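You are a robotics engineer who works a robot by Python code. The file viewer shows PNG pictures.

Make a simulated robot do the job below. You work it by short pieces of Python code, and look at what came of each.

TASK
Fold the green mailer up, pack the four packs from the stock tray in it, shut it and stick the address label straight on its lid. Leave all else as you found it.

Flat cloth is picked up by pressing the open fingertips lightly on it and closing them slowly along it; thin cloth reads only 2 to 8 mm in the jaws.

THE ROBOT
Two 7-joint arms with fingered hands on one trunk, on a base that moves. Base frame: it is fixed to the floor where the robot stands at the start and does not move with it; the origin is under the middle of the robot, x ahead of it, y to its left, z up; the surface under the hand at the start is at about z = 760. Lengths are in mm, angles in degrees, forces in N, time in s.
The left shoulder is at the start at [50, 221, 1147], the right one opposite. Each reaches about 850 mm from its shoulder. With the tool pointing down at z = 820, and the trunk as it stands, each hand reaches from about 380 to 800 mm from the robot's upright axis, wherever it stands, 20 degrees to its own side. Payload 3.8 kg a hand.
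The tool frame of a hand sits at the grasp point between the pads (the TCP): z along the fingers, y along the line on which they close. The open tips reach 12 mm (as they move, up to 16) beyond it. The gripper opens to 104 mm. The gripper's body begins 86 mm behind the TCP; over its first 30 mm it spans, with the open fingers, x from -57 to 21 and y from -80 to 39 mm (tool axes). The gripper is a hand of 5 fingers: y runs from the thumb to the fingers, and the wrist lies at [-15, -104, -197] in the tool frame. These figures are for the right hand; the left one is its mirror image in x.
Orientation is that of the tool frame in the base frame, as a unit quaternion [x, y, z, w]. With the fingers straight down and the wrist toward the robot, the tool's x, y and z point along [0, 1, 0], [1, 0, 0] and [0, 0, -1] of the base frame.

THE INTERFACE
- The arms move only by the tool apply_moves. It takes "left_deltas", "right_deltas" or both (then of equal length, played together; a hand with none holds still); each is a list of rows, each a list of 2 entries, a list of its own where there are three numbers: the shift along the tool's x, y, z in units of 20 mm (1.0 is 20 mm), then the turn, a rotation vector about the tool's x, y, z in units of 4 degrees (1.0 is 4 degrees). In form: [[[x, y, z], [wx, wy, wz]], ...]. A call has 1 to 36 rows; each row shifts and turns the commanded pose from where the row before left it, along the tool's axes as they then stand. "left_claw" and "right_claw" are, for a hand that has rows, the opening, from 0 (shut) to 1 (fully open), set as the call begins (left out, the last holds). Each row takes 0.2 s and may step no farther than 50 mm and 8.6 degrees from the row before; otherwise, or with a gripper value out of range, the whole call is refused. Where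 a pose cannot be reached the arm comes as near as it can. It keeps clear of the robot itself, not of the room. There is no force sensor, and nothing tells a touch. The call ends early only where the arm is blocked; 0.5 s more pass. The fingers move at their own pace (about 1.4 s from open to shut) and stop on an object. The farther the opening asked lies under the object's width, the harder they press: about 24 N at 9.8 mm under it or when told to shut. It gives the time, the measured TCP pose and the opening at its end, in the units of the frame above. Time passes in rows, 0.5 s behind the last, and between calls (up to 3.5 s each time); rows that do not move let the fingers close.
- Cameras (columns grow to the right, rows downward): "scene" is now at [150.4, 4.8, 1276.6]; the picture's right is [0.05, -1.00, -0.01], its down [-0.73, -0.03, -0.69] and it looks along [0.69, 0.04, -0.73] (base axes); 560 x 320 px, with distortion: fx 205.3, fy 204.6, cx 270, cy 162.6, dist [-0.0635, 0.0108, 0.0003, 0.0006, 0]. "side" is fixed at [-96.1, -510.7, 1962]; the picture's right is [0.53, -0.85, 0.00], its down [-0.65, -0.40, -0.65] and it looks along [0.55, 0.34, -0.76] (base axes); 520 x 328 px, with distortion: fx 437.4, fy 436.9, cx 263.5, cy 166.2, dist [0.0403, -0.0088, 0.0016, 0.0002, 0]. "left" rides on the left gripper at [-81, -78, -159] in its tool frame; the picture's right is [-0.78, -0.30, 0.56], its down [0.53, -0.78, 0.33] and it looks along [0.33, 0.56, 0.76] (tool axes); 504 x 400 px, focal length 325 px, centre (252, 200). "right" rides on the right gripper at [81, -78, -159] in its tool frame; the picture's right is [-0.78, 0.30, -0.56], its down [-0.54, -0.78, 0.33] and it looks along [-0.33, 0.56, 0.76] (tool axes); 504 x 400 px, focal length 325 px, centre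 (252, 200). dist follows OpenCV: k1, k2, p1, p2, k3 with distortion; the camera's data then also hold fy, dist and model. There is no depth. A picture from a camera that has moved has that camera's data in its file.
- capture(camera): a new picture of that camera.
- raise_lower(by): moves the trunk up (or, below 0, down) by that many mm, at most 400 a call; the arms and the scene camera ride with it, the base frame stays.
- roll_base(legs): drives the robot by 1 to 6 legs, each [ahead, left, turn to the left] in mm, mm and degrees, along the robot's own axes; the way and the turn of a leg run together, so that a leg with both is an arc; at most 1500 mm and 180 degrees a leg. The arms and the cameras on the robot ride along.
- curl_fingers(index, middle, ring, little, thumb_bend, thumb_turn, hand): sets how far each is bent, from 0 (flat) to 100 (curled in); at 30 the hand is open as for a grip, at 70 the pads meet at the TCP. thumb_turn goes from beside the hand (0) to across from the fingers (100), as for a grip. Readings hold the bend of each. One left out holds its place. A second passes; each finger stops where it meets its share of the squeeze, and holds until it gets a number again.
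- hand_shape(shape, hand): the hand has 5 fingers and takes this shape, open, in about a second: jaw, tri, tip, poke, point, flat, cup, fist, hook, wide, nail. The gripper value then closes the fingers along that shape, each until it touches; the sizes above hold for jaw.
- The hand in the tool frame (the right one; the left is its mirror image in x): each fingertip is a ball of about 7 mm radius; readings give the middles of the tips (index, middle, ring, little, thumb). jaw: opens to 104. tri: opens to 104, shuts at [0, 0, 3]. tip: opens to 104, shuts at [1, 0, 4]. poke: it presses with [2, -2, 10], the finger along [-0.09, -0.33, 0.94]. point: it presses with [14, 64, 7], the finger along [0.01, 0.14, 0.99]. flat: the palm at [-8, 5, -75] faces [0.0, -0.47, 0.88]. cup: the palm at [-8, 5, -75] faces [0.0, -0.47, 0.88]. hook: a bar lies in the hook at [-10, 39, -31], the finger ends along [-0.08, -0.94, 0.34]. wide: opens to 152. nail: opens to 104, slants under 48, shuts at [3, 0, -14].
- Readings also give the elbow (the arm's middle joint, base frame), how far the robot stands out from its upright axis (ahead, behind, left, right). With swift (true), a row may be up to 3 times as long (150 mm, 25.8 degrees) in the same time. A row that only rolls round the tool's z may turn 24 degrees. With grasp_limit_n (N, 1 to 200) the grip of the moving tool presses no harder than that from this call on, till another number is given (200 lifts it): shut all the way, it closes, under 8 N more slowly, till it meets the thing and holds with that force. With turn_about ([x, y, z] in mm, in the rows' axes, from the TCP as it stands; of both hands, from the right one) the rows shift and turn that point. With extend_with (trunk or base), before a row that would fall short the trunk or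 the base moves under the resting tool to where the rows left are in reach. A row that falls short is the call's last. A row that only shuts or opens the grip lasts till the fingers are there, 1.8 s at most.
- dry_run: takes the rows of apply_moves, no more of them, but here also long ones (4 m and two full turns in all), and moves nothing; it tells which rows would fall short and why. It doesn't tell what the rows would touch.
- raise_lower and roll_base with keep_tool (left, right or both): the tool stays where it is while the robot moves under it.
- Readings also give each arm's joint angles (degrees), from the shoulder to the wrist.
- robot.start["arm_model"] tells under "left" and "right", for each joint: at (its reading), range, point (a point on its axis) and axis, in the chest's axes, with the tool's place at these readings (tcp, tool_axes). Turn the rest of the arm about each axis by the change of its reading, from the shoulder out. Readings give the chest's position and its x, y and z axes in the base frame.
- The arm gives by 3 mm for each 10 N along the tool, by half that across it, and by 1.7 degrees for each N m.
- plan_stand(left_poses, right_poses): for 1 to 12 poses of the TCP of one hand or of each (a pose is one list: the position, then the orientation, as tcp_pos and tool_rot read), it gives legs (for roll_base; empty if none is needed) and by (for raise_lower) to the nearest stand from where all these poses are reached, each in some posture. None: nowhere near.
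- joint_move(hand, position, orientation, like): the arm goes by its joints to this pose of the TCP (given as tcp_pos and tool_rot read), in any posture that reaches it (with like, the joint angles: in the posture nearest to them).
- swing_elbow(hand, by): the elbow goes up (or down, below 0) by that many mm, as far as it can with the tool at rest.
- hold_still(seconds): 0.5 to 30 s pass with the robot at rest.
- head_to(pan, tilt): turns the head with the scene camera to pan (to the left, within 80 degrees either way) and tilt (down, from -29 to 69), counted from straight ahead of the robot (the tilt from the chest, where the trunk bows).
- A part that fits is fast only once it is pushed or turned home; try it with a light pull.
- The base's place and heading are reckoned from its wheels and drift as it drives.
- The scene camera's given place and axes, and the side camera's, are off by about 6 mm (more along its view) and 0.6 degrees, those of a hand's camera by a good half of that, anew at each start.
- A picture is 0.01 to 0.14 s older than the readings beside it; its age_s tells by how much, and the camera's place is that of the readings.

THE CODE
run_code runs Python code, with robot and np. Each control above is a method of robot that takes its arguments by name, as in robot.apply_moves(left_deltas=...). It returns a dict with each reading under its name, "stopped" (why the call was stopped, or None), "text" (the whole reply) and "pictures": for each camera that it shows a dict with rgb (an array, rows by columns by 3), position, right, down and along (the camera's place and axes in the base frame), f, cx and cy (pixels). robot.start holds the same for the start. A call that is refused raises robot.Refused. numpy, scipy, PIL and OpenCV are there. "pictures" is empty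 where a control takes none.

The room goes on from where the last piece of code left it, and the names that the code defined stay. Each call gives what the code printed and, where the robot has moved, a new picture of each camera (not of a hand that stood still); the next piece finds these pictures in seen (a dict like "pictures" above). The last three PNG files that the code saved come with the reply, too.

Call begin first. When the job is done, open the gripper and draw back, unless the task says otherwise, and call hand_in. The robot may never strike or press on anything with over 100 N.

Request:
begin()

```text
The code runs in /workdir/runs/start0.
clock: 0.0
left_tcp_pos: [523.6, 64.7, 1021.0]
left_tool_rot: [0.707, 0.707, 0.0, 0.0]
left_width: 103.5
left_shape: jaw
left_bend: [30.0, 30.0, 30.0, 30.0, 30.0, 97.0]
left_fingertips: [[-6.6, 58.5, 3.3], [10.3, 59.7, 3.2], [28.5, 60.0, -0.3], [42.8, 57.3, -18.6], [0.2, -58.7, 2.3]]
left_joint angles: [57.4, 10.9, -31.7, 110.9, 17.3, -114.9, 37.3]
left_elbow: [283.9, 260.8, 978.3]
right_tcp_pos: [444.3, -339.0, 1026.6]
right_tool_rot: [0.707, 0.707, 0.0, -0.001]
right_width: 103.6
right_shape: jaw
right_bend: [30.0, 30.0, 30.0, 30.0, 30.0, 97.0]
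right_fingertips: [[5.5, 57.6, 3.3], [-11.2, 58.6, 4.5], [-28.1, 59.3, 0.0], [-43.3, 56.5, -19.1], [0.1, -59.1, 1.8]]
right_joint angles: [28.5, 110.9, -13.9, 127.7, -92.1, 53.2, -141.1]
right_elbow: [43.9, -496.4, 1245.5]
trunk travel left (down, up): [-225.0, 231.0]
robot x, y, heading: [-0.2, 1.1, 0.2]
stands out: [600.0, 316.0, 324.0, 573.0]
chest position: [10.6, -0.3, 1151.5]
chest axes: [[0.99, 0.0, -0.1411], [0.0, 1.0, 0.0001], [0.1411, -0.0001, 0.99]]
head pan, tilt: [3.1, 38.6]
at 0 s; pictures: scene, right, left, side
```

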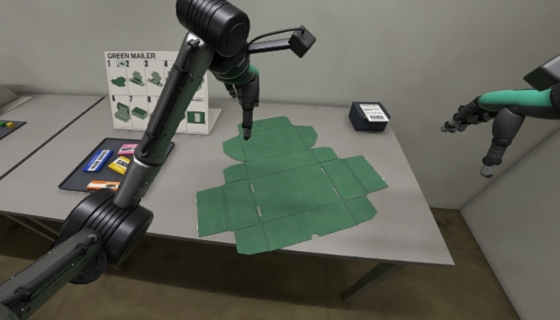

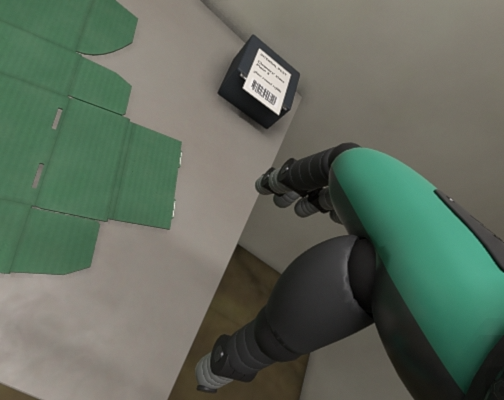

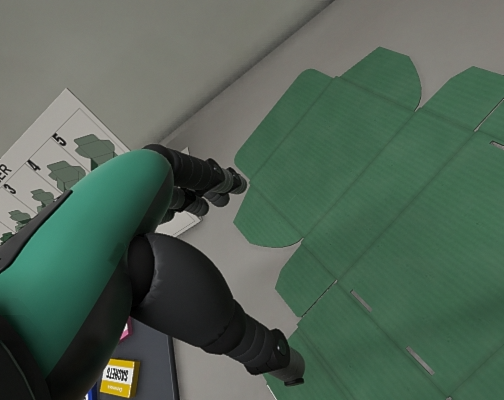

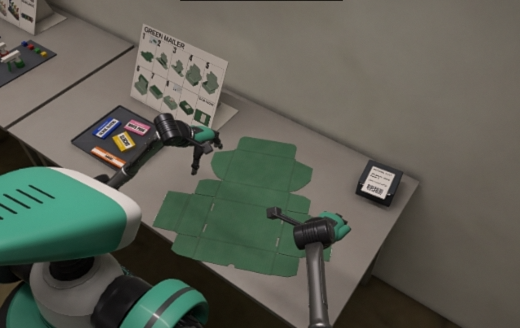

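```python
import numpy as np, cv2, json
from PIL import Image
s=robot.start
print(s.keys())
for k,v in s['pictures'].items():
    print(k,{a:(b if a!='rgb' else b.shape) for a,b in v.items()})
print(json.dumps(s['arm_model'],default=str))
def up(img,box=None,k=3,name='a.png'):
    im=img if box is None else img[box[1]:box[3],box[0]:box[2]]
    im=cv2.resize(im,None,fx=k,fy=k,interpolation=cv2.INTER_CUBIC)
    Image.fromarray(im).save(name)
up(s['pictures']['scene']['rgb'],k=3,name='a.png')
up(s['pictures']['side']['rgb'],k=3,name='b.png')
print([m for m in dir(robot) if not m.startswith('_')])
```

```text
dict_keys(['stopped', 'text', 'clock', 'left_tcp_pos', 'left_tool_rot', 'left_width', 'left_shape', 'left_bend', 'left_fingertips', 'left_joint angles', 'left_elbow', 'right_tcp_pos', 'right_tool_rot', 'right_width', 'right_shape', 'right_bend', 'right_fingertips', 'right_joint angles', 'right_elbow', 'trunk travel left (down, up)', 'robot x, y, heading', 'stands out', 'chest position', 'chest axes', 'head pan, tilt', 'pictures', 'arm_model'])
scene {'position': array([ 150.4,    4.8, 1276.6]), 'right': array([ 0.0533, -0.9985, -0.0077]), 'down': array([-0.7264, -0.0335, -0.6864]), 'along': array([ 0.6852,  0.0422, -0.7272]), 'f': 205.3, 'cx': 270.0, 'cy': 162.6, 'fy': 204.6, 'dist': array([-0.0635,  0.0108,  0.0003,  0.0006,  0.    ]), 'model': 'radial', 'age_s': 0.037, 'rgb': (320, 560, 3)}
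right {'position': array([ 366. , -259.6, 1186.5]), 'right': array([ 0.298 , -0.7759,  0.556 ]), 'down': array([-0.777 , -0.5355, -0.3308]), 'along': array([ 0.5545, -0.3334, -0.7625]), 'f': 324.6, 'cx': 252.0, 'cy': 200.0, 'age_s': 0.036, 'rgb': (400, 504, 3)}
left {'position': array([ 445.7,  -16.9, 1179. ]), 'right': array([-0.2948, -0.7758, -0.5579]), 'down': array([-0.7774,  0.5341, -0.3321]), 'along': array([ 0.5557,  0.3358, -0.7606]), 'f': 324.6, 'cx': 252.0, 'cy': 200.0, 'age_s': 0.039, 'rgb': (400, 504, 3)}
side {'position': array([ -96.1, -510.7, 1962. ]), 'right': array([ 0.5265, -0.8502,  0.    ]), 'down': array([-0.6478, -0.4012, -0.6476]), 'along': array([ 0.5506,  0.341 , -0.762 ]), 'f': 437.4, 'cx': 263.5, 'cy': 166.2, 'fy': 436.9, 'dist': array([ 0.0403, -0.0088,  0.0016,  0.0002,  0.    ]), 'model': 'radial', 'age_s': 0.042, 'rgb': (328, 520, 3)}
{"left": {"at": [57.45, 10.89, -31.72, 110.86, 17.28, -114.91, 37.31], "range": [[-66.0, 170.0], [-23.0, 147.0], [-147.0, 147.0], [2.0, 144.0], [-164.0, 164.0], [-115.0, 115.0], [-172.0, 172.0]], "point": [[39.7, 152.2, 0.2], [39.7, 221.2, 0.2], [112.2, 237.7, -46.1], [297.5, 261.1, -134.4], [348.2, 203.1, -57.2], [395.2, 80.6, 123.1], [434.2, 80.6, 84.3]], "axis": [[0.0, -1.0, 0.0001], [0.5379, 0.0001, 0.843], [-0.8279, -0.1888, 0.5282], [-0.1474, -0.8353, -0.5296], [-0.2109, 0.5497, -0.8083], [-0.4278, -0.7954, -0.4293], [-0.7083, 0.0, 0.7059]], "slides": [false, false, false, false, false, false, false], "tcp": [526.4, 65.6, -57.5], "tool_axes": [[0.0, 1.0, 0.0], [0.99, 0.0, 0.1409], [0.1409, 0.0, -0.99]]}, "right": {"at": [28.53, 110.93, -13.94, 127.7, -92.14, 53.21, -141.12], "range": [[-66.0, 170.0], [-23.0, 147.0], [-147.0, 147.0], [2.0, 144.0], [-164.0, 164.0], [-115.0, 115.0], [-172.0, 172.0]], "point":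 [[39.7, -152.0, 0.2], [39.7, -221.0, 0.2], [24.8, -302.8, 27.7], [18.3, -496.3, 99.8], [122.3, -466.9, 113.9], [315.0, -354.7, 118.0], [354.0, -354.7, 79.2]], "axis": [[0.0, -1.0, 0.0001], [-0.8785, 0.0, -0.4778], [-0.1707, -0.934, 0.3138], [-0.2215, 0.3467, 0.9114], [0.8641, 0.503, 0.0186], [-0.4434, 0.7782, -0.4448], [0.7083, 0.0001, -0.706]], "slides": [false, false, false, false, false, false, false], "tcp": [446.2, -339.7, -62.5], "tool_axes": [[-0.0005, 1.0, -0.0003], [0.99, 0.0005, 0.1408], [0.1408, -0.0003, -0.99]]}}
['Refused', 'start']
at 0 s; pictures: a.png, b.png
```

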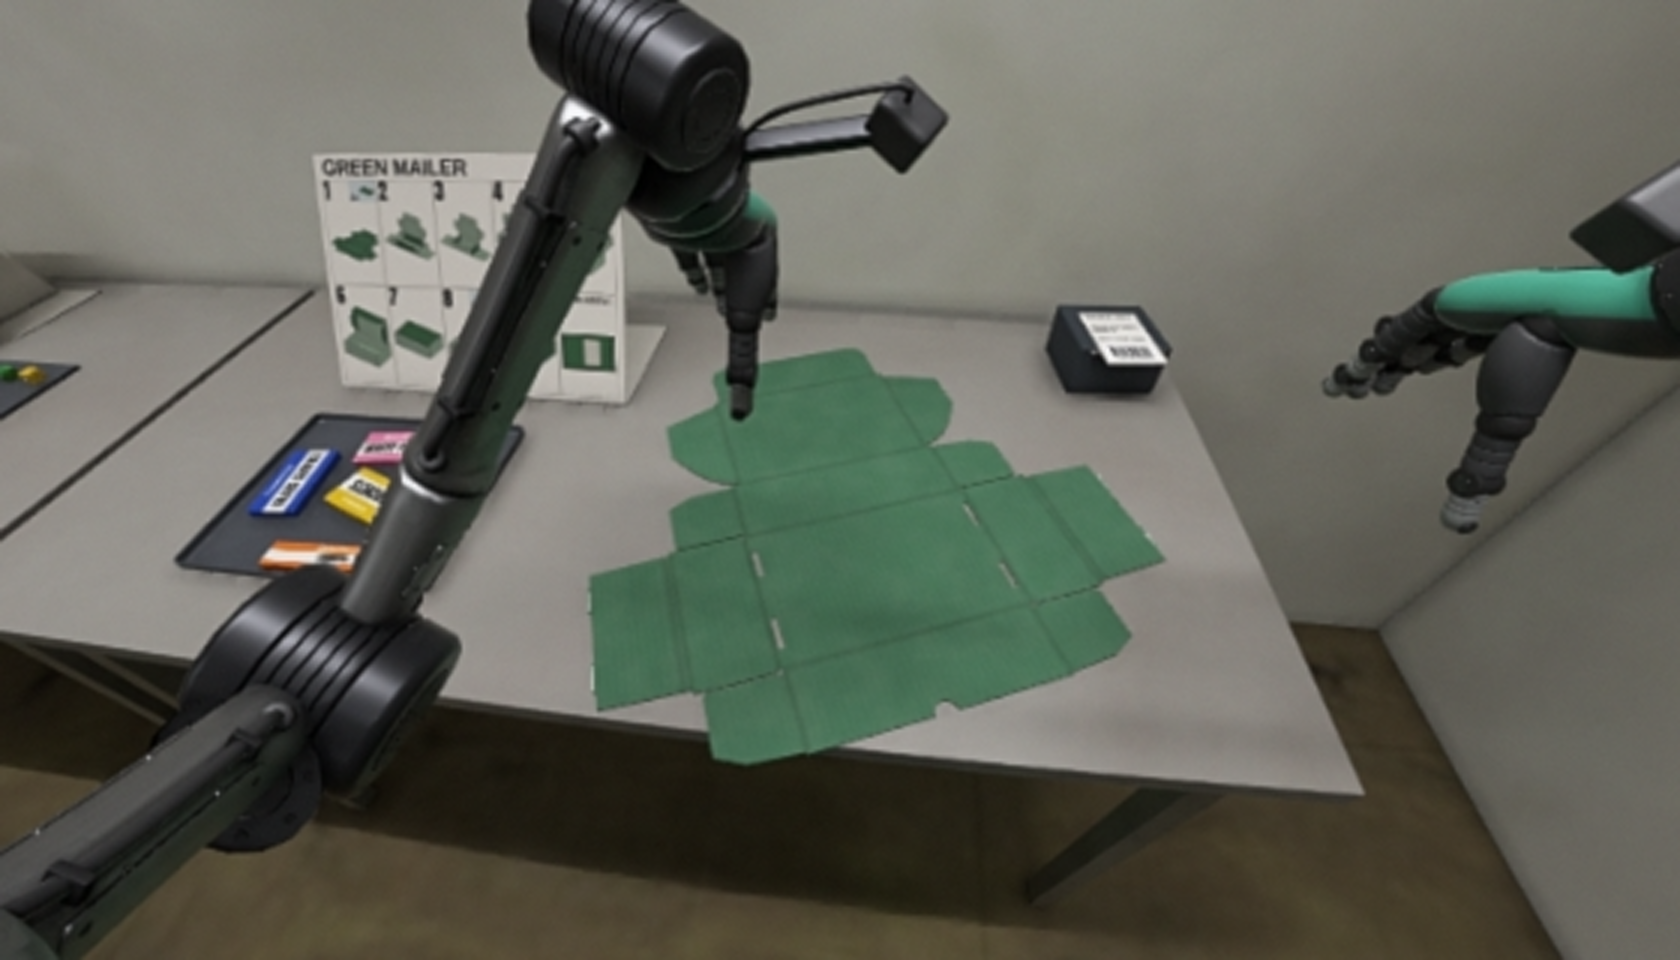

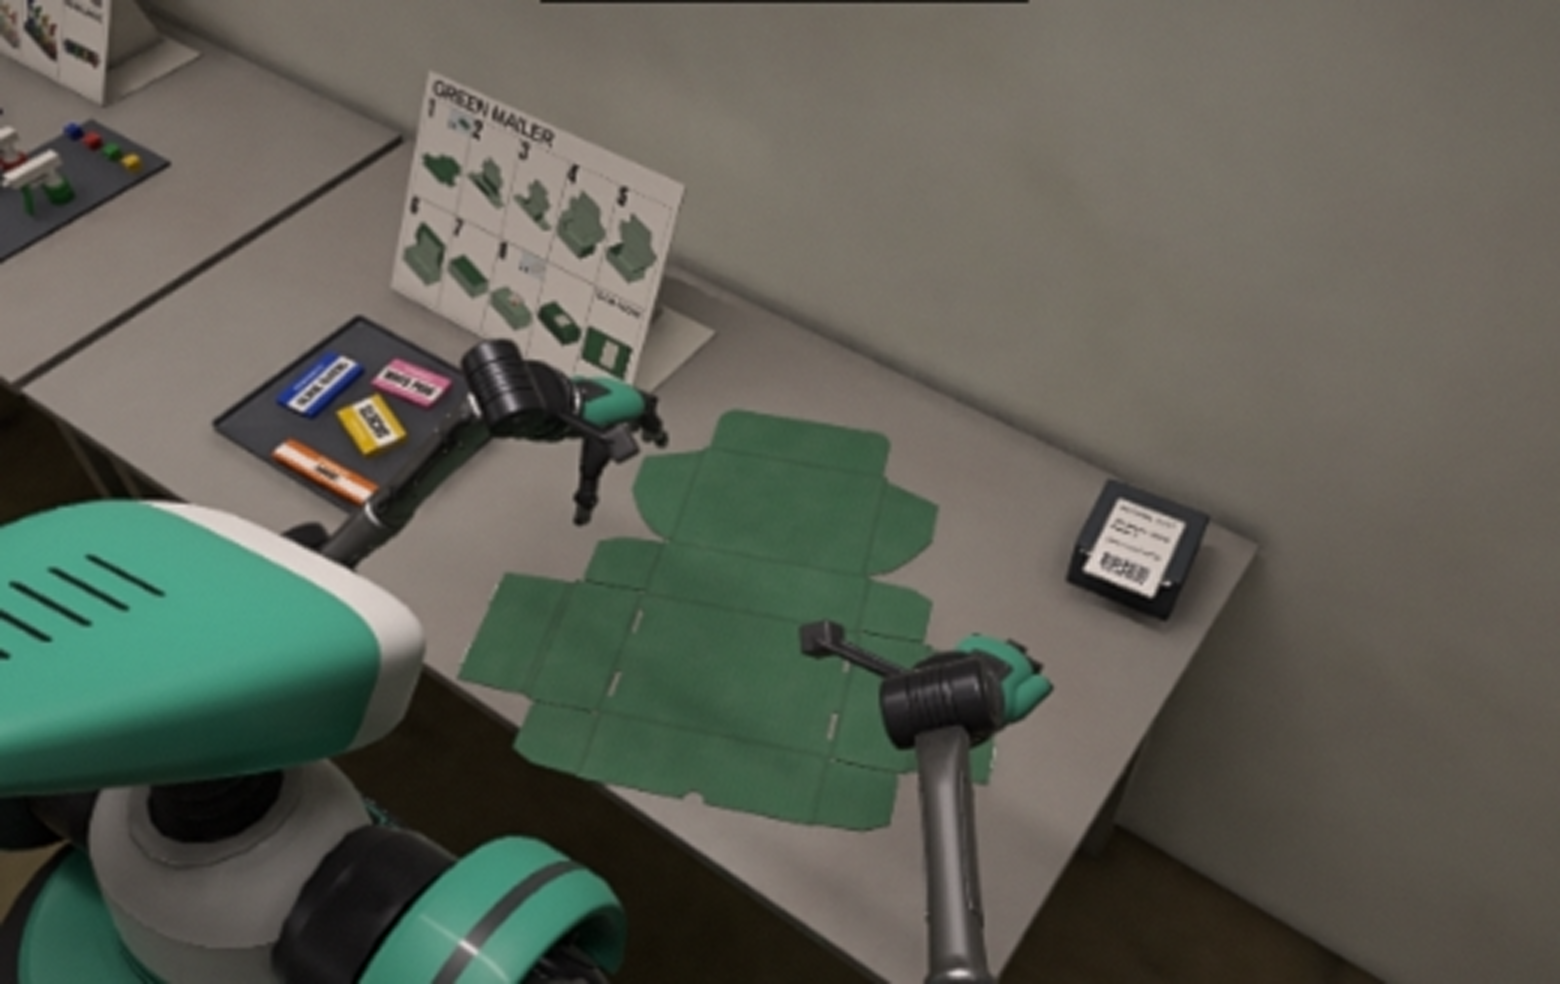

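```python
from scipy.spatial.transform import Rotation as Rot, Slerp
import time
A=np.array
ST=dict(s)
def upd(r):
    for k,v in r.items():
        if k not in('pictures','text'): ST[k]=v
    return r
def proj(c,P):
    P=np.asarray(P,float); d=P-c['position']
    x=d@c['right']; y=d@c['down']; z=d@c['along']
    z=np.where(z<1,1e-3,z)
    x=x/z; y=y/z
    if 'dist' in c:
        k1,k2,p1,p2,k3=c['dist']; r2=x*x+y*y; g=1+k1*r2+k2*r2**2+k3*r2**3
        x,y=x*g+2*p1*x*y+p2*(r2+2*x*x), y*g+p1*(r2+2*y*y)+2*p2*x*y
    return np.stack([c['f']*x+c['cx'],c.get('fy',c['f'])*y+c['cy']],-1)
def ray(c,uv):
    u,v=uv
    if 'dist' in c:
        K=A([[c['f'],0,c['cx']],[0,c.get('fy',c['f']),c['cy']],[0,0,1.]])
        x,y=cv2.undistortPointsIter(A([[[u,v]]],float),K,A(c['dist'],float),None,None,(3,50,1e-9))[0,0]
    else:
        x,y=(u-c['cx'])/c['f'],(v-c['cy'])/c['f']
    d=x*c['right']+y*c['down']+c['along']; return d/np.linalg.norm(d)
def onz(c,uv,z=760):
    d=ray(c,uv); return c['position']+d*(z-c['position'][2])/d[2]
def onplane(c,uv,p,n):
    d=ray(c,uv); return c['position']+d*((A(p)-c['position'])@A(n))/(d@A(n))
def tri(obs):
    M=np.zeros((3,3)); b=np.zeros(3)
    for c,uv in obs:
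        d=ray(c,uv); Q=np.eye(3)-np.outer(d,d); M+=Q; b+=Q@c['position']
    p=np.linalg.solve(M,b)
    return p,[float(np.linalg.norm(proj(c,p)-A(uv))) for c,uv in obs]
def ortho(c,xr=(300,950),yr=(-450,650),z=760,k=1.5,name=None,grid=50):
    xs=np.arange(xr[1],xr[0],-1/k); ys=np.arange(yr[1],yr[0],-1/k)
    Y,X=np.meshgrid(ys,xs); P=np.stack([X,Y,np.full_like(X,z)],-1)
    uv=proj(c,P).astype(np.float32)
    im=cv2.remap(c['rgb'],uv[...,0],uv[...,1],cv2.INTER_CUBIC)
    if grid:
        o=im.copy()
        for x in range(int(np.ceil(xr[0]/grid))*grid,xr[1],grid):
            r=int((xr[1]-x)*k); cv2.line(o,(0,r),(im.shape[1],r),(255,255,0),1); cv2.putText(im,str(x),(2,r-2),0,0.45,(255,0,0),1);cv2.putText(o,str(x),(2,r-2),0,0.45,(255,0,0),1)
        for y in range(int(np.ceil(yr[0]/grid))*grid,yr[1],grid):
            q=int((yr[1]-y)*k); cv2.line(o,(q,0),(q,im.shape[0]),(255,255,0),1); cv2.putText(im,str(y),(q+2,12),0,0.45,(255,0,0),1); cv2.putText(o,str(y),(q+2,12),0,0.45,(255,0,0),1)
        im=cv2.addWeighted(im,0.7,o,0.3,0)
    if name: Image.fromarray(im).save(name)
    return im
P0=s['pictures']
ortho(P0['side'],name='a.png',k=1.3,xr=(250,1000),yr=(-450,700))
ortho(P0['scene'],name='b.png',k=1.3,xr=(250,1000),yr=(-450,700))
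```

```text
at 0 s; pictures: a.png, b.png
```

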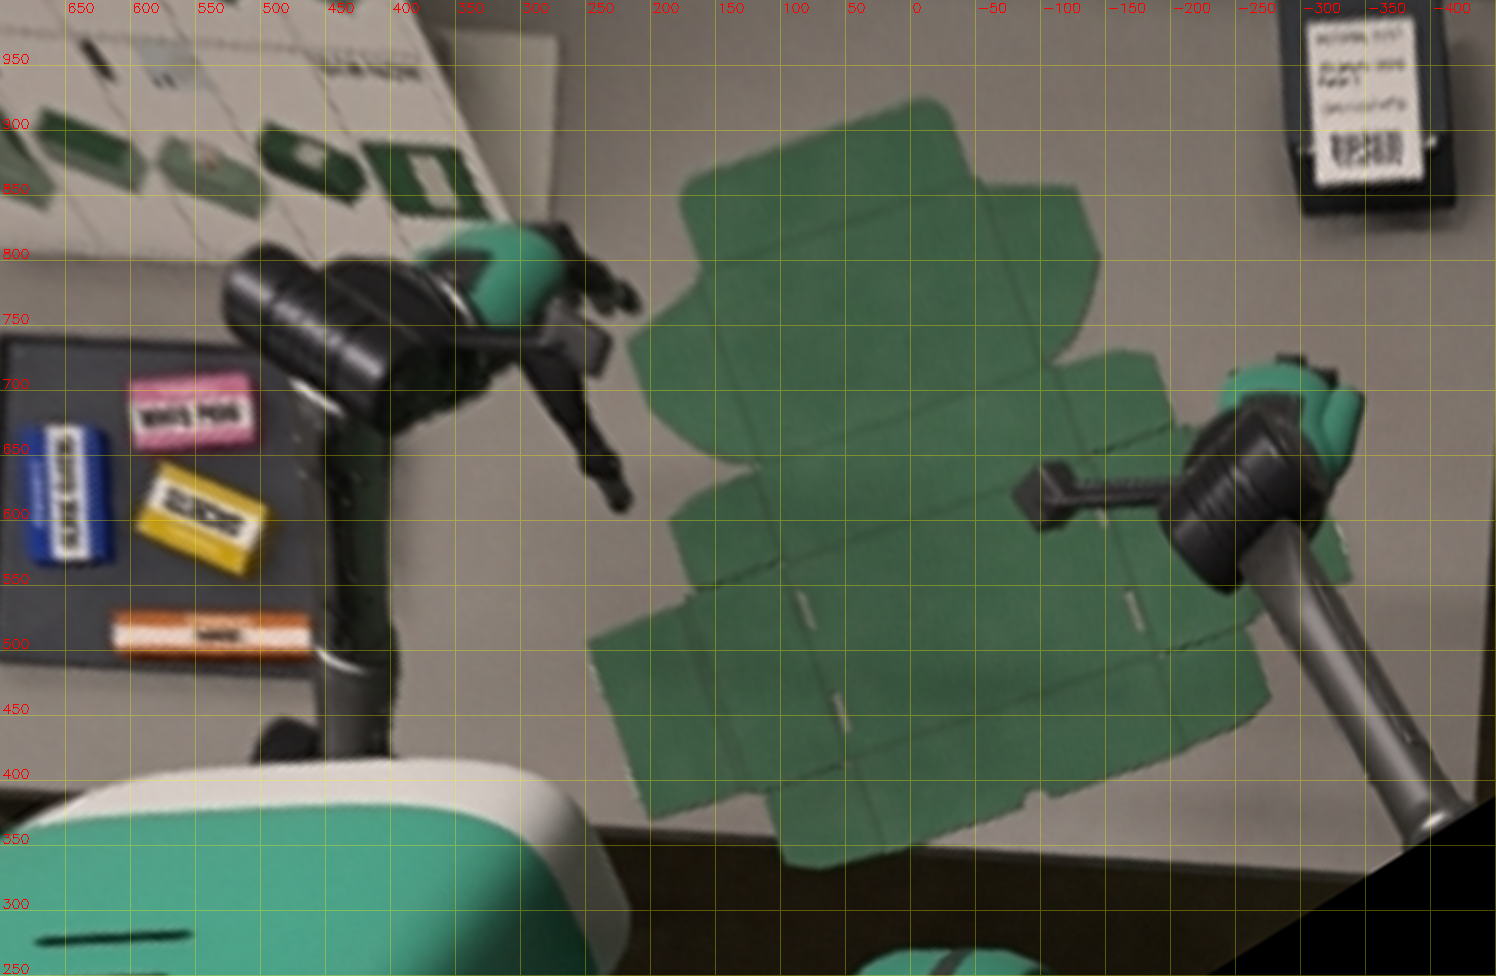

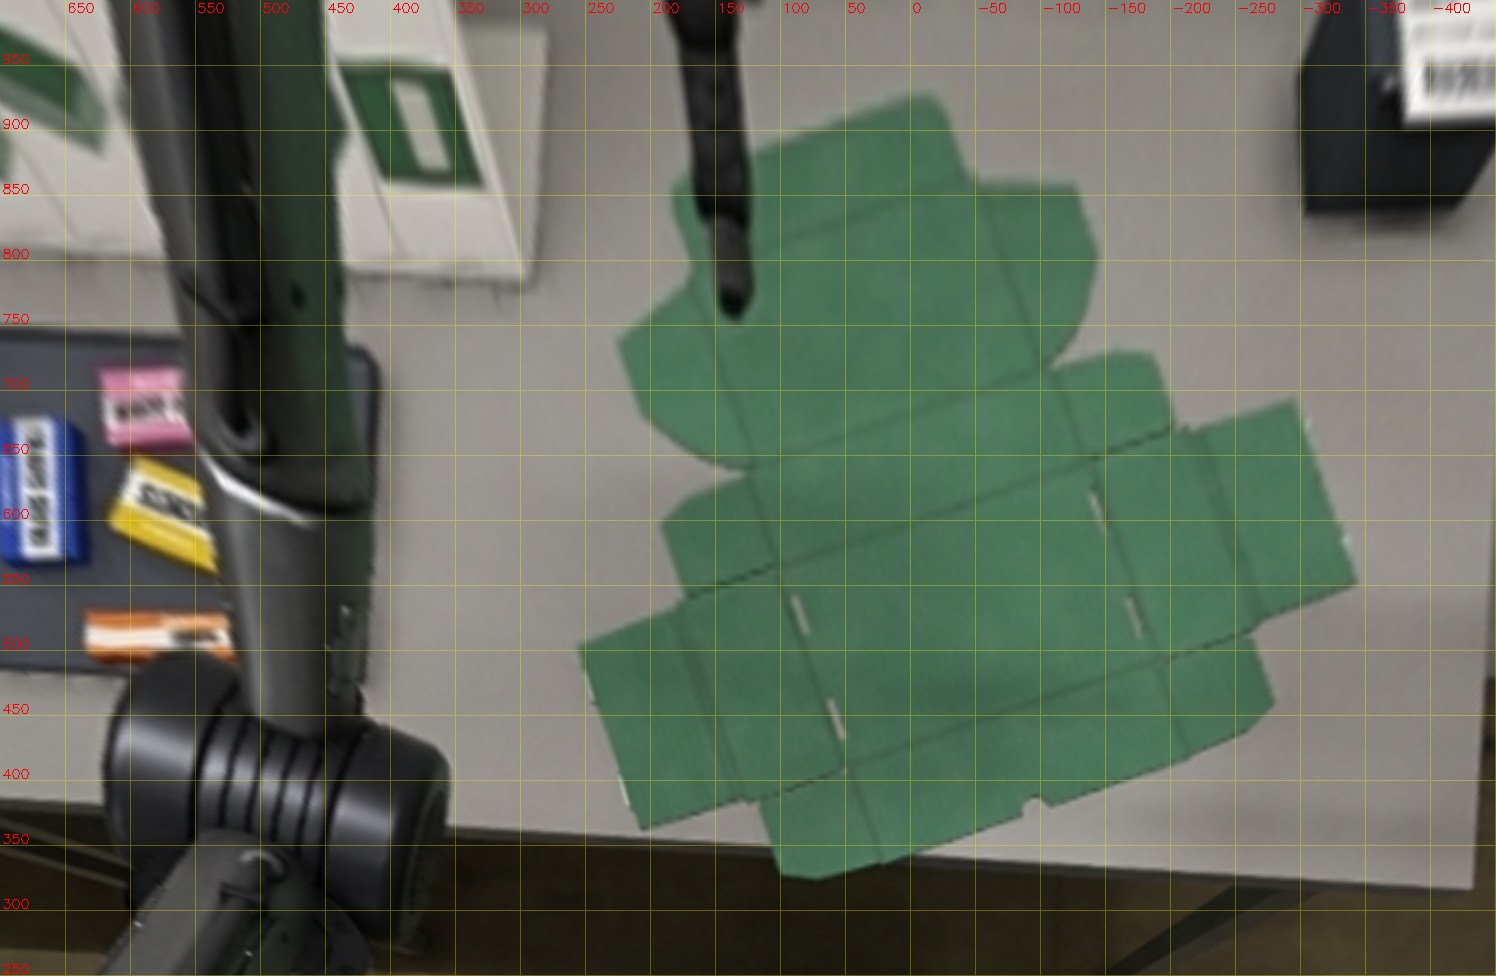

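```python
def pose(h): return A(ST[h+'_tcp_pos'],float), Rot.from_quat(ST[h+'_tool_rot'])
RD=Rot.from_matrix(A([[0,1,0],[1,0,0],[0,0,-1.]]).T)
def Rz(a): return Rot.from_euler('z',a,degrees=True)
def Ry(a): return Rot.from_euler('y',a,degrees=True)
def Rx(a): return Rot.from_euler('x',a,degrees=True)
CMD={h:pose(h) for h in('left','right')}
def sync(h=None):
    for k in (['left','right'] if h is None else [h]): CMD[k]=pose(k)
def interp(p0,R0,p1,R1,step=25,rstep=6,n=None):
    ang=np.degrees((R0.inv()*R1).magnitude())
    if n is None: n=max(1,int(np.ceil(max(np.linalg.norm(p1-p0)/step,ang/rstep)-1e-6)))
    rv=(R0.inv()*R1).as_rotvec()
    return [(p0+(p1-p0)*t, R0*Rot.from_rotvec(rv*t)) for t in np.arange(1,n+1)/n]
def rows_of(p0,R0,poses):
    rows=[]
    for p,R in poses:
        d=R0.inv().apply(p-p0)/20; w=np.degrees((R0.inv()*R).as_rotvec())/4
        rows.append([d.tolist(),w.tolist()]); p0,R0=p,R
    return rows
def dense(h,wps,step=25,rstep=6):
    p0,R0=CMD[h]; out=[]
    for p,R in wps:
        p=A(p,float); R=R0 if R is None else R
        out+=interp(p0,R0,p,R,step,rstep); p0,R0=p,R
    return out
def status(h):
    p,R=pose(h); e=p-CMD[h][0]
    print(h,'pos',p.round(1),'err',e.round(1),'rerr %.1f'%np.degrees((CMD[h][1].inv()*R).magnitude()),'w',ST[h+'_width'],'q',ST[h+'_joint angles'])
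LAST={}
def play(L=None,R=None,quiet=False,**kw):
    n=max(len(L or []),len(R or []))
    tr={}
    for h,t in(('left',L),('right',R)):
        if t: tr[h]=list(t)+[t[-1]]*(n-len(t))
    for i in range(0,n,36):
        a={h+'_deltas':rows_of(*CMD[h],t[i:i+36]) for h,t in tr.items()}
        r=upd(robot.apply_moves(**a,**kw)); LAST['r']=r
        for h,t in tr.items(): CMD[h]=t[i:i+36][-1]
        if r['stopped']:
            print('STOPPED',r['stopped']); 
            for h in tr: status(h); sync(h)
            return False
    if not quiet:
        for h in tr: status(h)
    return True
def go(h,p=None,R=None,step=25,rstep=6,**kw):
    return path(h,[(CMD[h][0] if p is None else p,R)],step,rstep,**kw)
def path(h,wps,step=25,rstep=6,**kw):
    t=dense(h,wps,step,rstep)
    return play(**{('L' if h=='left' else 'R'):t},**kw)
def dry(h,wps):
    r=robot.dry_run(**{h+'_deltas':rows_of(*CMD[h],[(A(p,float),R) for p,R in wps])}); print(r['text']); return r
CAM={'left':(A([-81,-78,-159.]),A([[-0.78,-0.30,0.56],[0.53,-0.78,0.33],[0.33,0.56,0.76]])),'right':(A([81,-78,-159.]),A([[-0.78,0.30,-0.56],[-0.54,-0.78,0.33],[-0.33,0.56,0.76]]))}
for h in CAM:
    p,R=pose(h); c=P0[h]
    CAM[h]=(R.inv().apply(c['position']-p), R.inv().apply(A([c['right'],c['down'],c['along']])))
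def campose(h,cpos,target,roll=0):
    al=A(target,float)-A(cpos,float); al/=np.linalg.norm(al)
    rt=np.cross(al,[0,0,1]); rt/=np.linalg.norm(rt); dn=np.cross(al,rt)
    Rr=Rot.from_rotvec(al*np.radians(roll)); M=Rr.apply(A([rt,dn,al]))
    R=Rot.from_matrix(M.T@CAM[h][1])
    return A(cpos,float)-R.apply(CAM[h][0]),R
for roll in(-45,-20,0,20):
    p,R=campose('left',[560,470,1050],[820,500,890],roll); print(roll,p.round(),R.as_matrix().T.round(2))
p,R=campose('left',[560,470,1050],[820,500,890],40); print(p,R.as_matrix().T.round(2))
r=dry('left',[(A([560,300,1040]),RD),(p,R)])
```

```text
-45 [712. 461. 930.] [[-0.21  0.15 -0.97]
 [ 0.56  0.83  0.  ]
 [ 0.8  -0.54 -0.26]]
-20 [706. 473. 923.] [[-0.18  0.53 -0.83]
 [ 0.74  0.63  0.25]
 [ 0.65 -0.57 -0.5 ]]
0 [704. 485. 920.] [[-0.08  0.77 -0.63]
 [ 0.84  0.39  0.37]
 [ 0.54 -0.5  -0.68]]
20 [703. 497. 921.] [[ 0.06  0.92 -0.38]
 [ 0.9   0.12  0.42]
 [ 0.43 -0.36 -0.83]]
[704.60002517 508.20970142 926.21865472] [[ 0.22  0.97 -0.1 ]
 [ 0.91 -0.17  0.38]
 [ 0.35 -0.17 -0.92]]
every row is in reach
left fingertips at the last pose, as now bent (base frame): [[758.0, 493.0, 946.0], [763.0, 509.0, 944.0], [766.0, 526.0, 946.0], [760.0, 544.0, 961.0], [652.0, 519.0, 902.0]]
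at 0 s; pictures: scene, side
```

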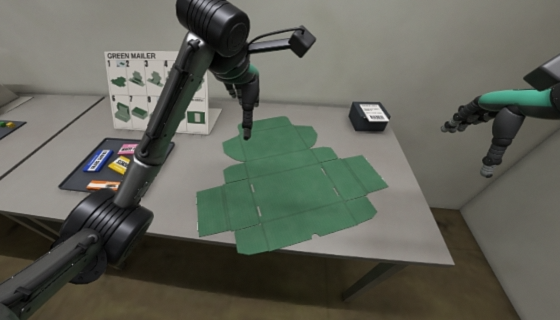

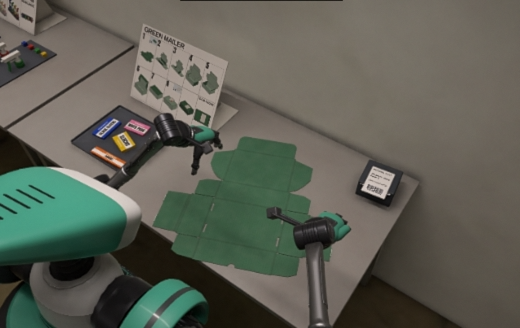

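```python
upd(robot.hand_shape(shape='fist',hand='left'))
p,R=campose('left',[560,450,1040],[820,570,860],10); print(p,R.as_matrix().T.round(2))
path('left',[(A([560,300,1040]),RD),(p,R)])
def cap(c): return robot.capture(camera=c)['pictures'][c]
c=cap('left'); up(c['rgb'],k=3)
```

```text
[687.85380651 513.76471597 908.55253841] [[-0.29  0.81 -0.51]
 [ 0.76  0.52  0.4 ]
 [ 0.59 -0.27 -0.76]]
left pos [689. 514. 909.] err [1.1 0.2 0.4] rerr 0.1 w 0.0 q [39.4, 29.7, 17.4, 66.8, 43.8, -43.2, 3.2]
at 6 s; pictures: scene, left, side, a.png
```

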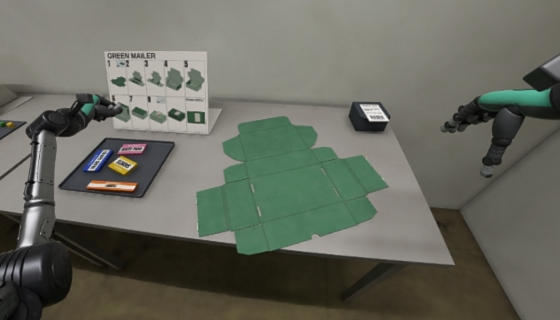

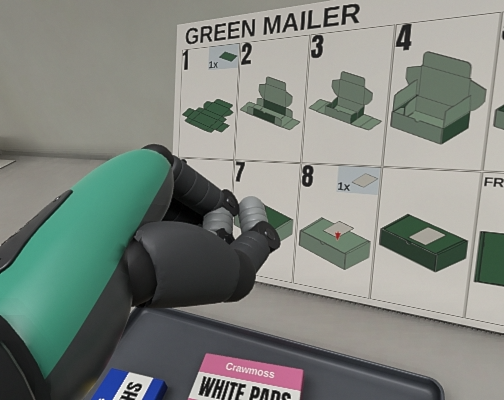

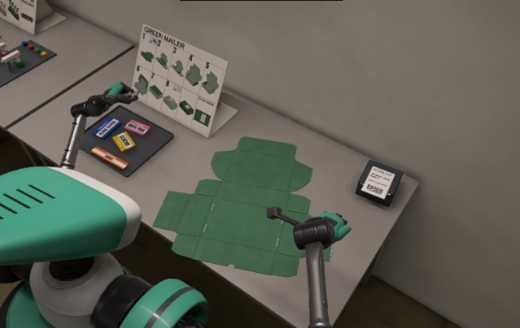

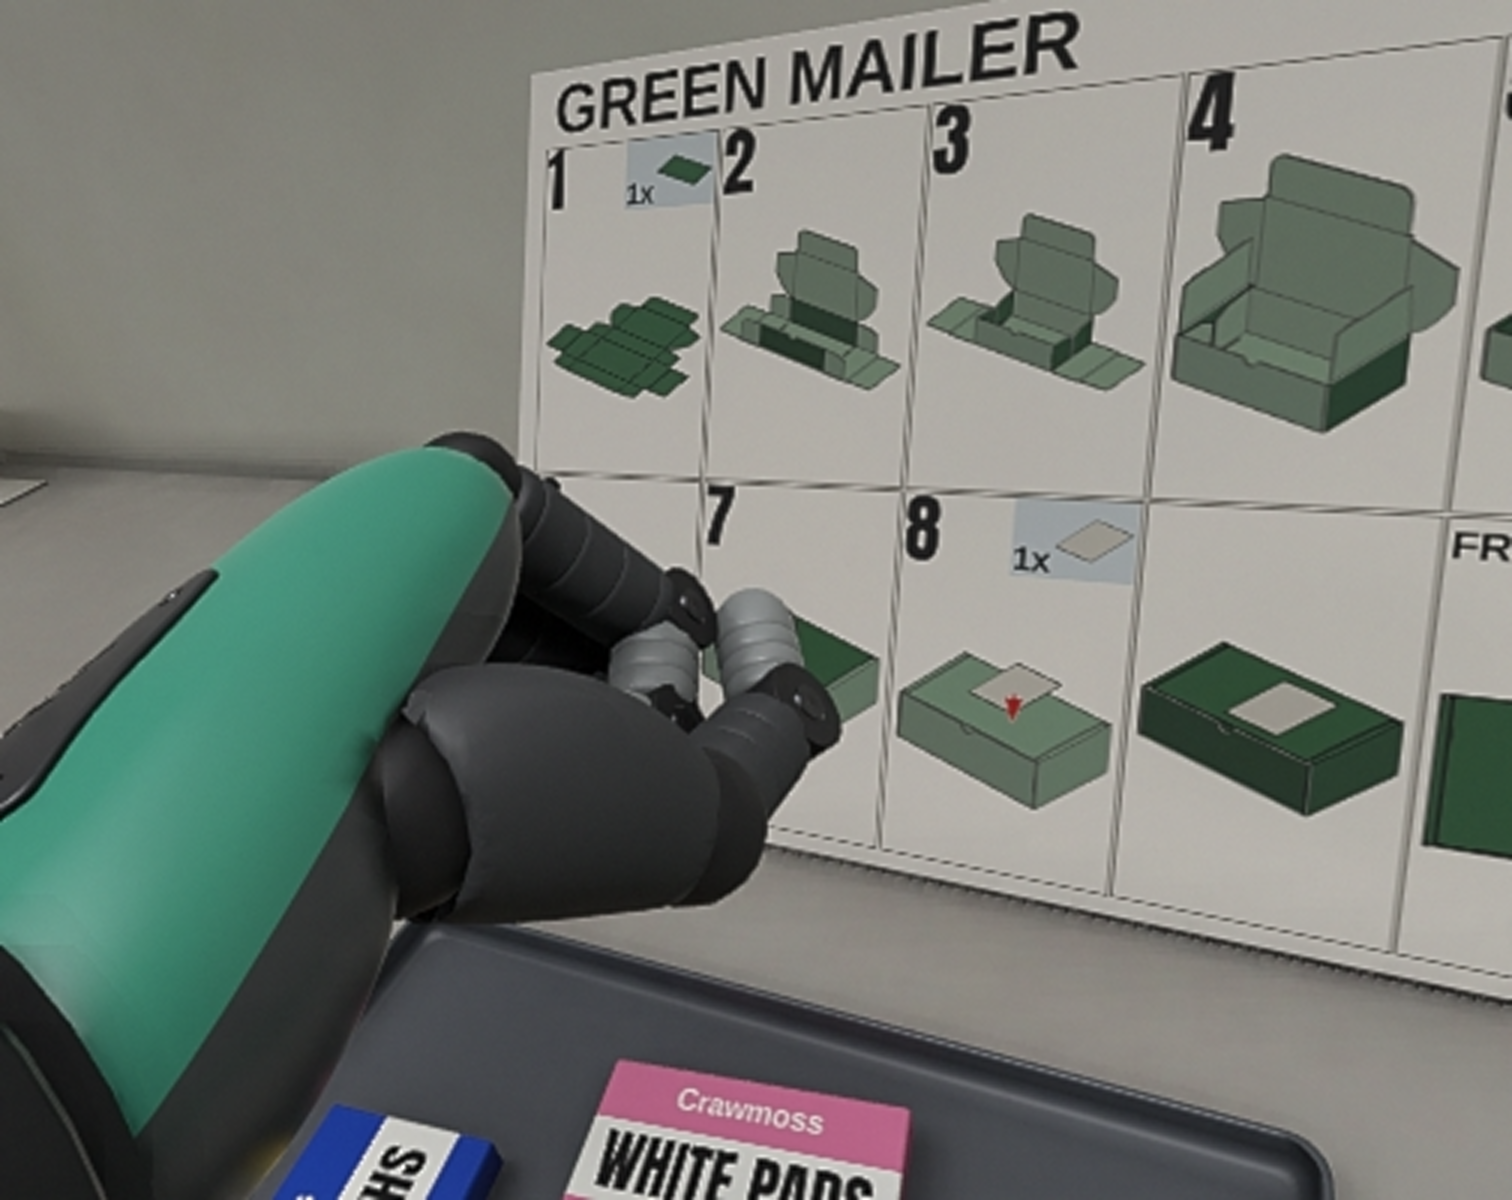

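```python
p,R=campose('left',[570,540,1030],[820,650,820],10)
go('left',p,R); c=cap('left'); up(c['rgb'],(150,0,504,300),k=4,name='a.png')
p,R=campose('left',[570,370,1040],[820,440,860],10)
go('left',p,R); c=cap('left'); up(c['rgb'],(150,0,504,400),k=3.5,name='b.png')
```

```text
left pos [685.8 595.7 884.6] err [-1.3 -0.5 -1.1] rerr 0.6 w 0.0 q [58.9, 37.3, 16.0, 31.6, 57.1, -43.8, -21.1]
left pos [700.7 409.5 902.6] err [ 0.2 -1.5  0.3] rerr 0.3 w 0.0 q [38.4, 24.7, 11.0, 73.2, 42.2, -47.1, 6.6]
at 10 s; pictures: scene, left, side, a.png, b.png
```

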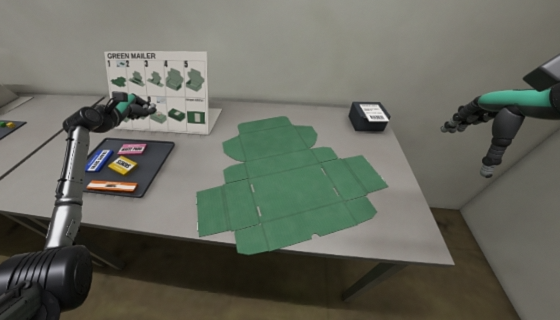

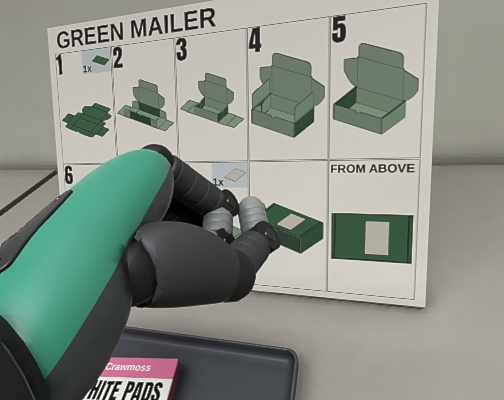

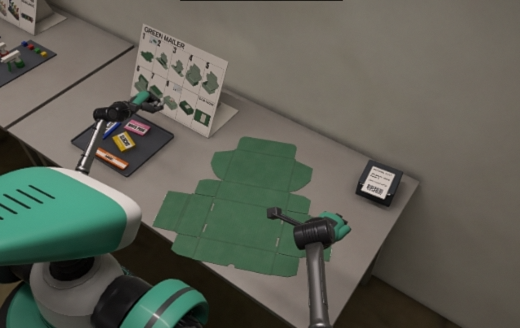

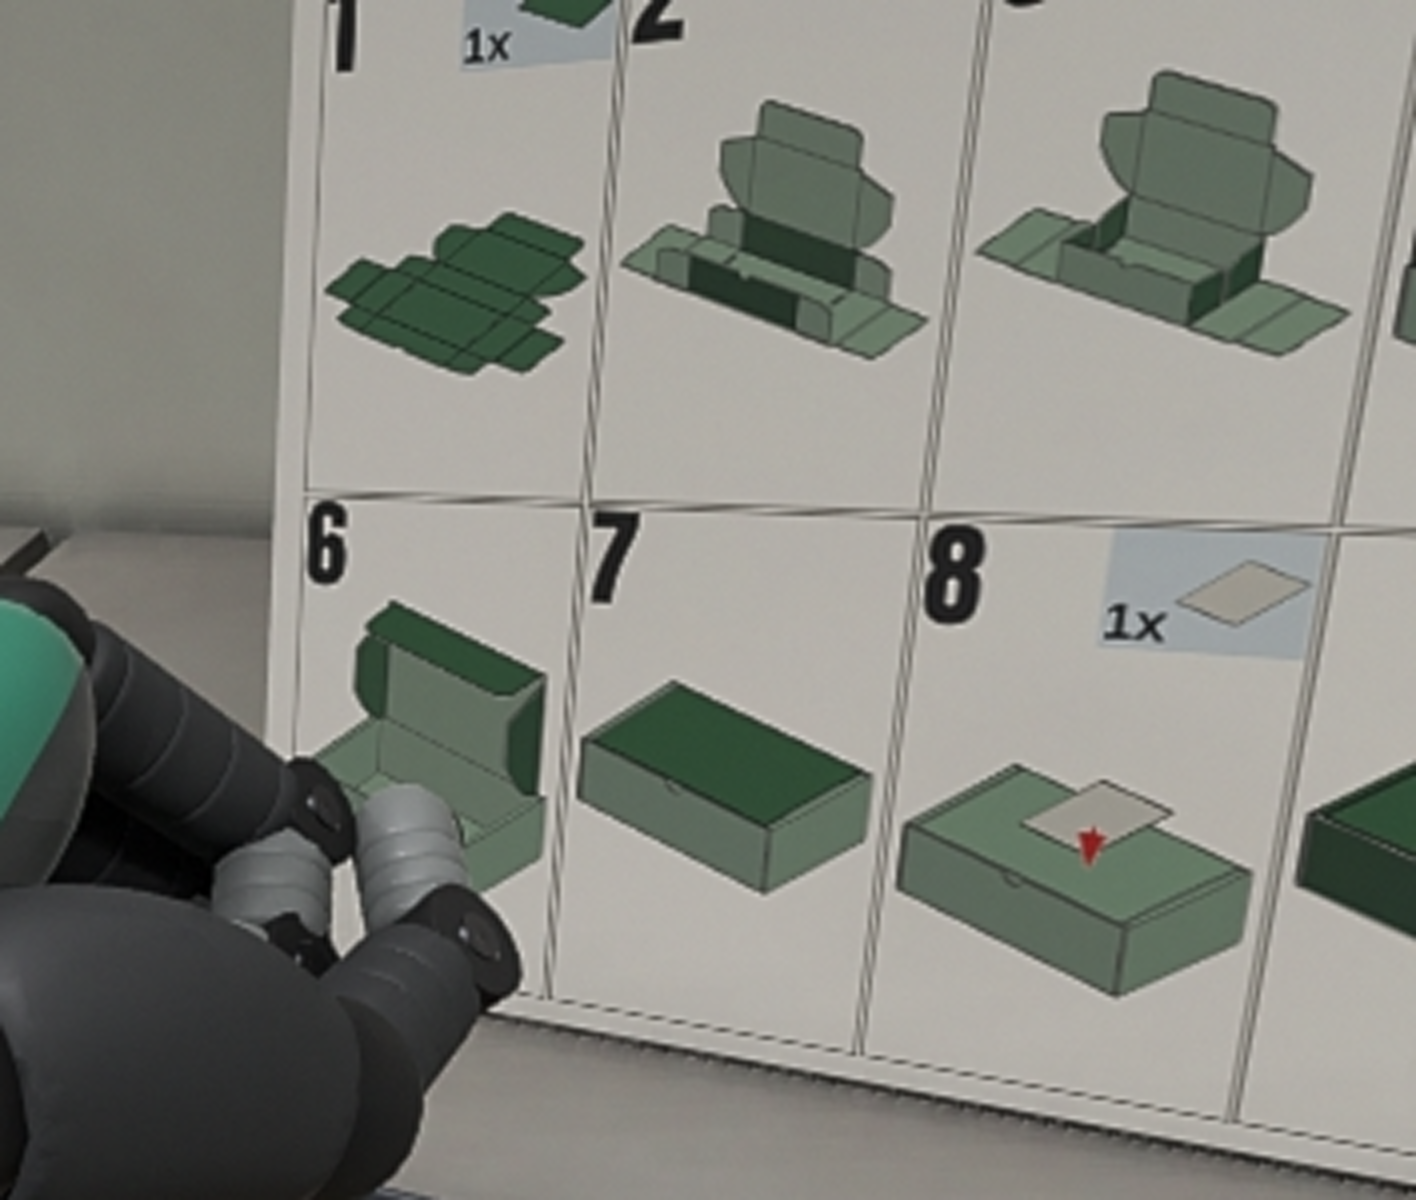

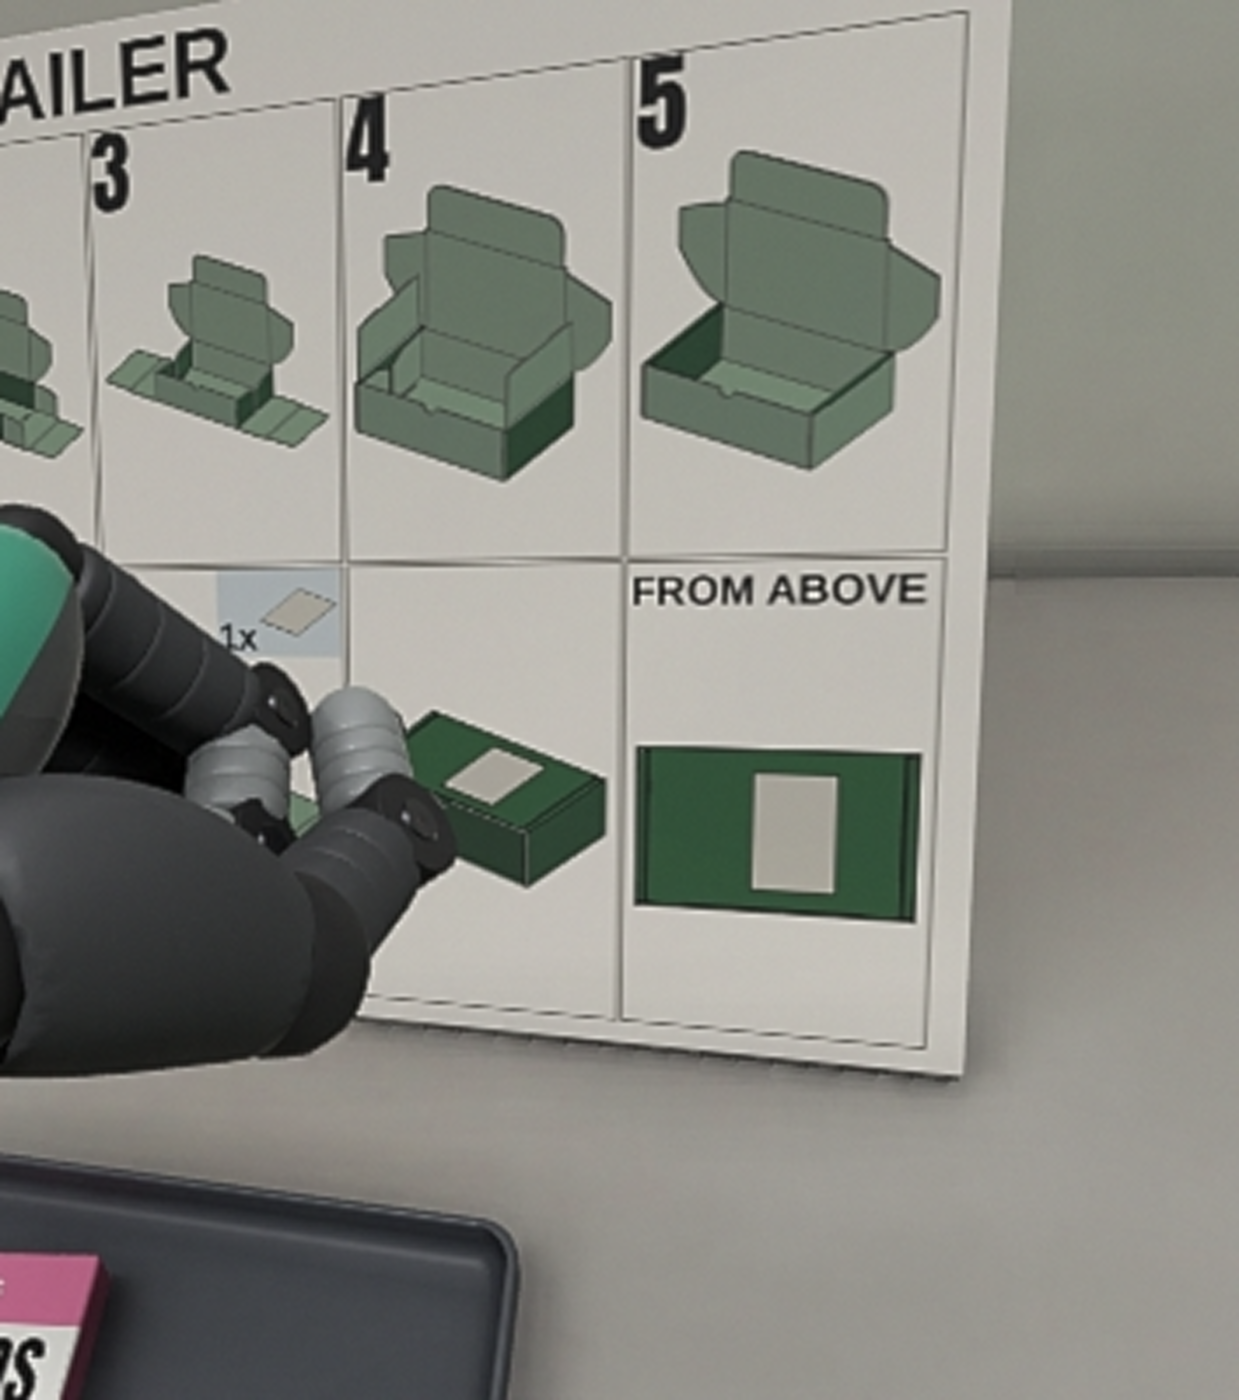

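```python
V={}
go('left',[520,600,1000],Rz(-20)*RD); V['t1']=cap('left')
go('left',[480,500,1000],Rz(30)*RD); V['t2']=cap('left')
go('left',[480,280,980],RD); V['b1']=cap('left')
go('left',[440,130,980],RD); V['b2']=cap('left')
Image.fromarray(np.vstack([np.hstack([V['t1']['rgb'],V['t2']['rgb']]),np.hstack([V['b1']['rgb'],V['b2']['rgb']])])).save('a.png')
```

```text
left pos [ 519.3  598.5 1000. ] err [-0.7 -1.5  0. ] rerr 0.3 w 0.0 q [55.6, 58.2, 3.7, 57.8, 65.1, -92.6, -45.3]
left pos [479.9 500.5 999.5] err [-0.1  0.5 -0.5] rerr 0.4 w 0.0 q [22.6, 54.1, 18.6, 108.5, 39.1, -97.7, 26.9]
left pos [479.7 280.8 980.9] err [-0.3  0.8  0.9] rerr 0.2 w 0.0 q [31.0, 45.9, -3.4, 126.5, 43.6, -99.9, 27.8]
left pos [441.  129.4 981.5] err [ 1.  -0.6  1.5] rerr 0.1 w 0.0 q [53.3, 41.4, -38.5, 134.2, 39.0, -108.0, 56.6]
at 19 s; pictures: scene, left, side, a.png
```

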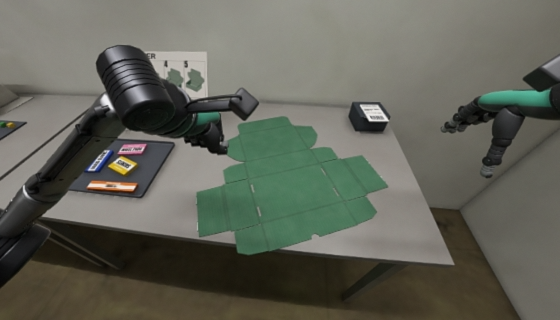

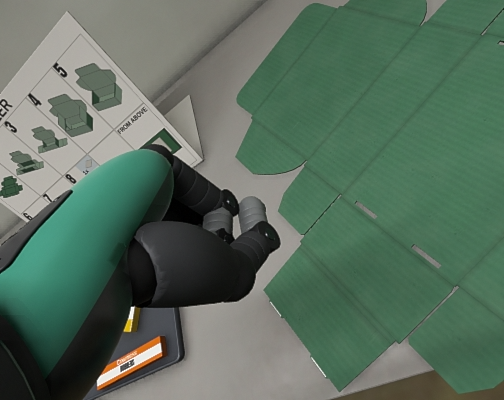

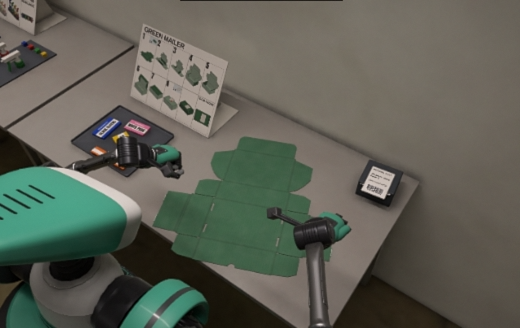

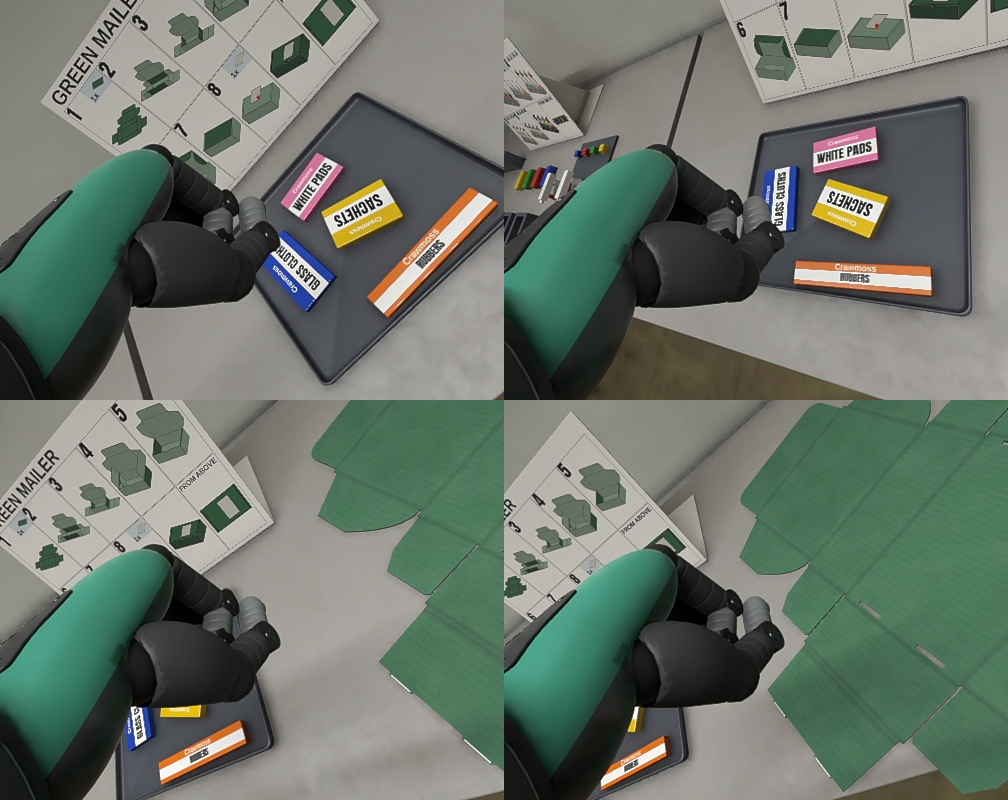

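```python
V['b2']=cap('left')
go('left',[450,330,1000],RD)
upd(robot.hand_shape(shape='fist',hand='right'))
go('right',[460,-230,980],RD); V['r1']=cap('right')
go('right',[420,-120,960],RD); V['r2']=cap('right')
ortho(V['b2'],name='a.png',k=2,xr=(300,950),yr=(-360,280))
ortho(V['r1'],name='b.png',k=2,xr=(300,950),yr=(-360,280))
ortho(V['r2'],name='c.png',k=2,xr=(300,950),yr=(-360,280))
```

```text
left pos [451.8 331.2 998.8] err [ 1.8  1.2 -1.2] rerr 0.2 w 0.0 q [8.7, 78.1, 14.2, 128.4, 67.9, -78.5, 35.5]
right pos [ 459.7 -231.2  981.2] err [-0.3 -1.2  1.2] rerr 0.1 w 0.0 q [-11.6, 122.8, 20.2, 132.2, -105.5, 48.5, -110.1]
right pos [ 419.  -122.4  960.1] err [-1.  -2.4  0.1] rerr 0.1 w 0.0 q [-29.8, 136.4, 41.9, 138.4, -112.5, 57.4, -83.2]
at 27 s; pictures: scene, right, left, side, a.png, b.png, c.png
```

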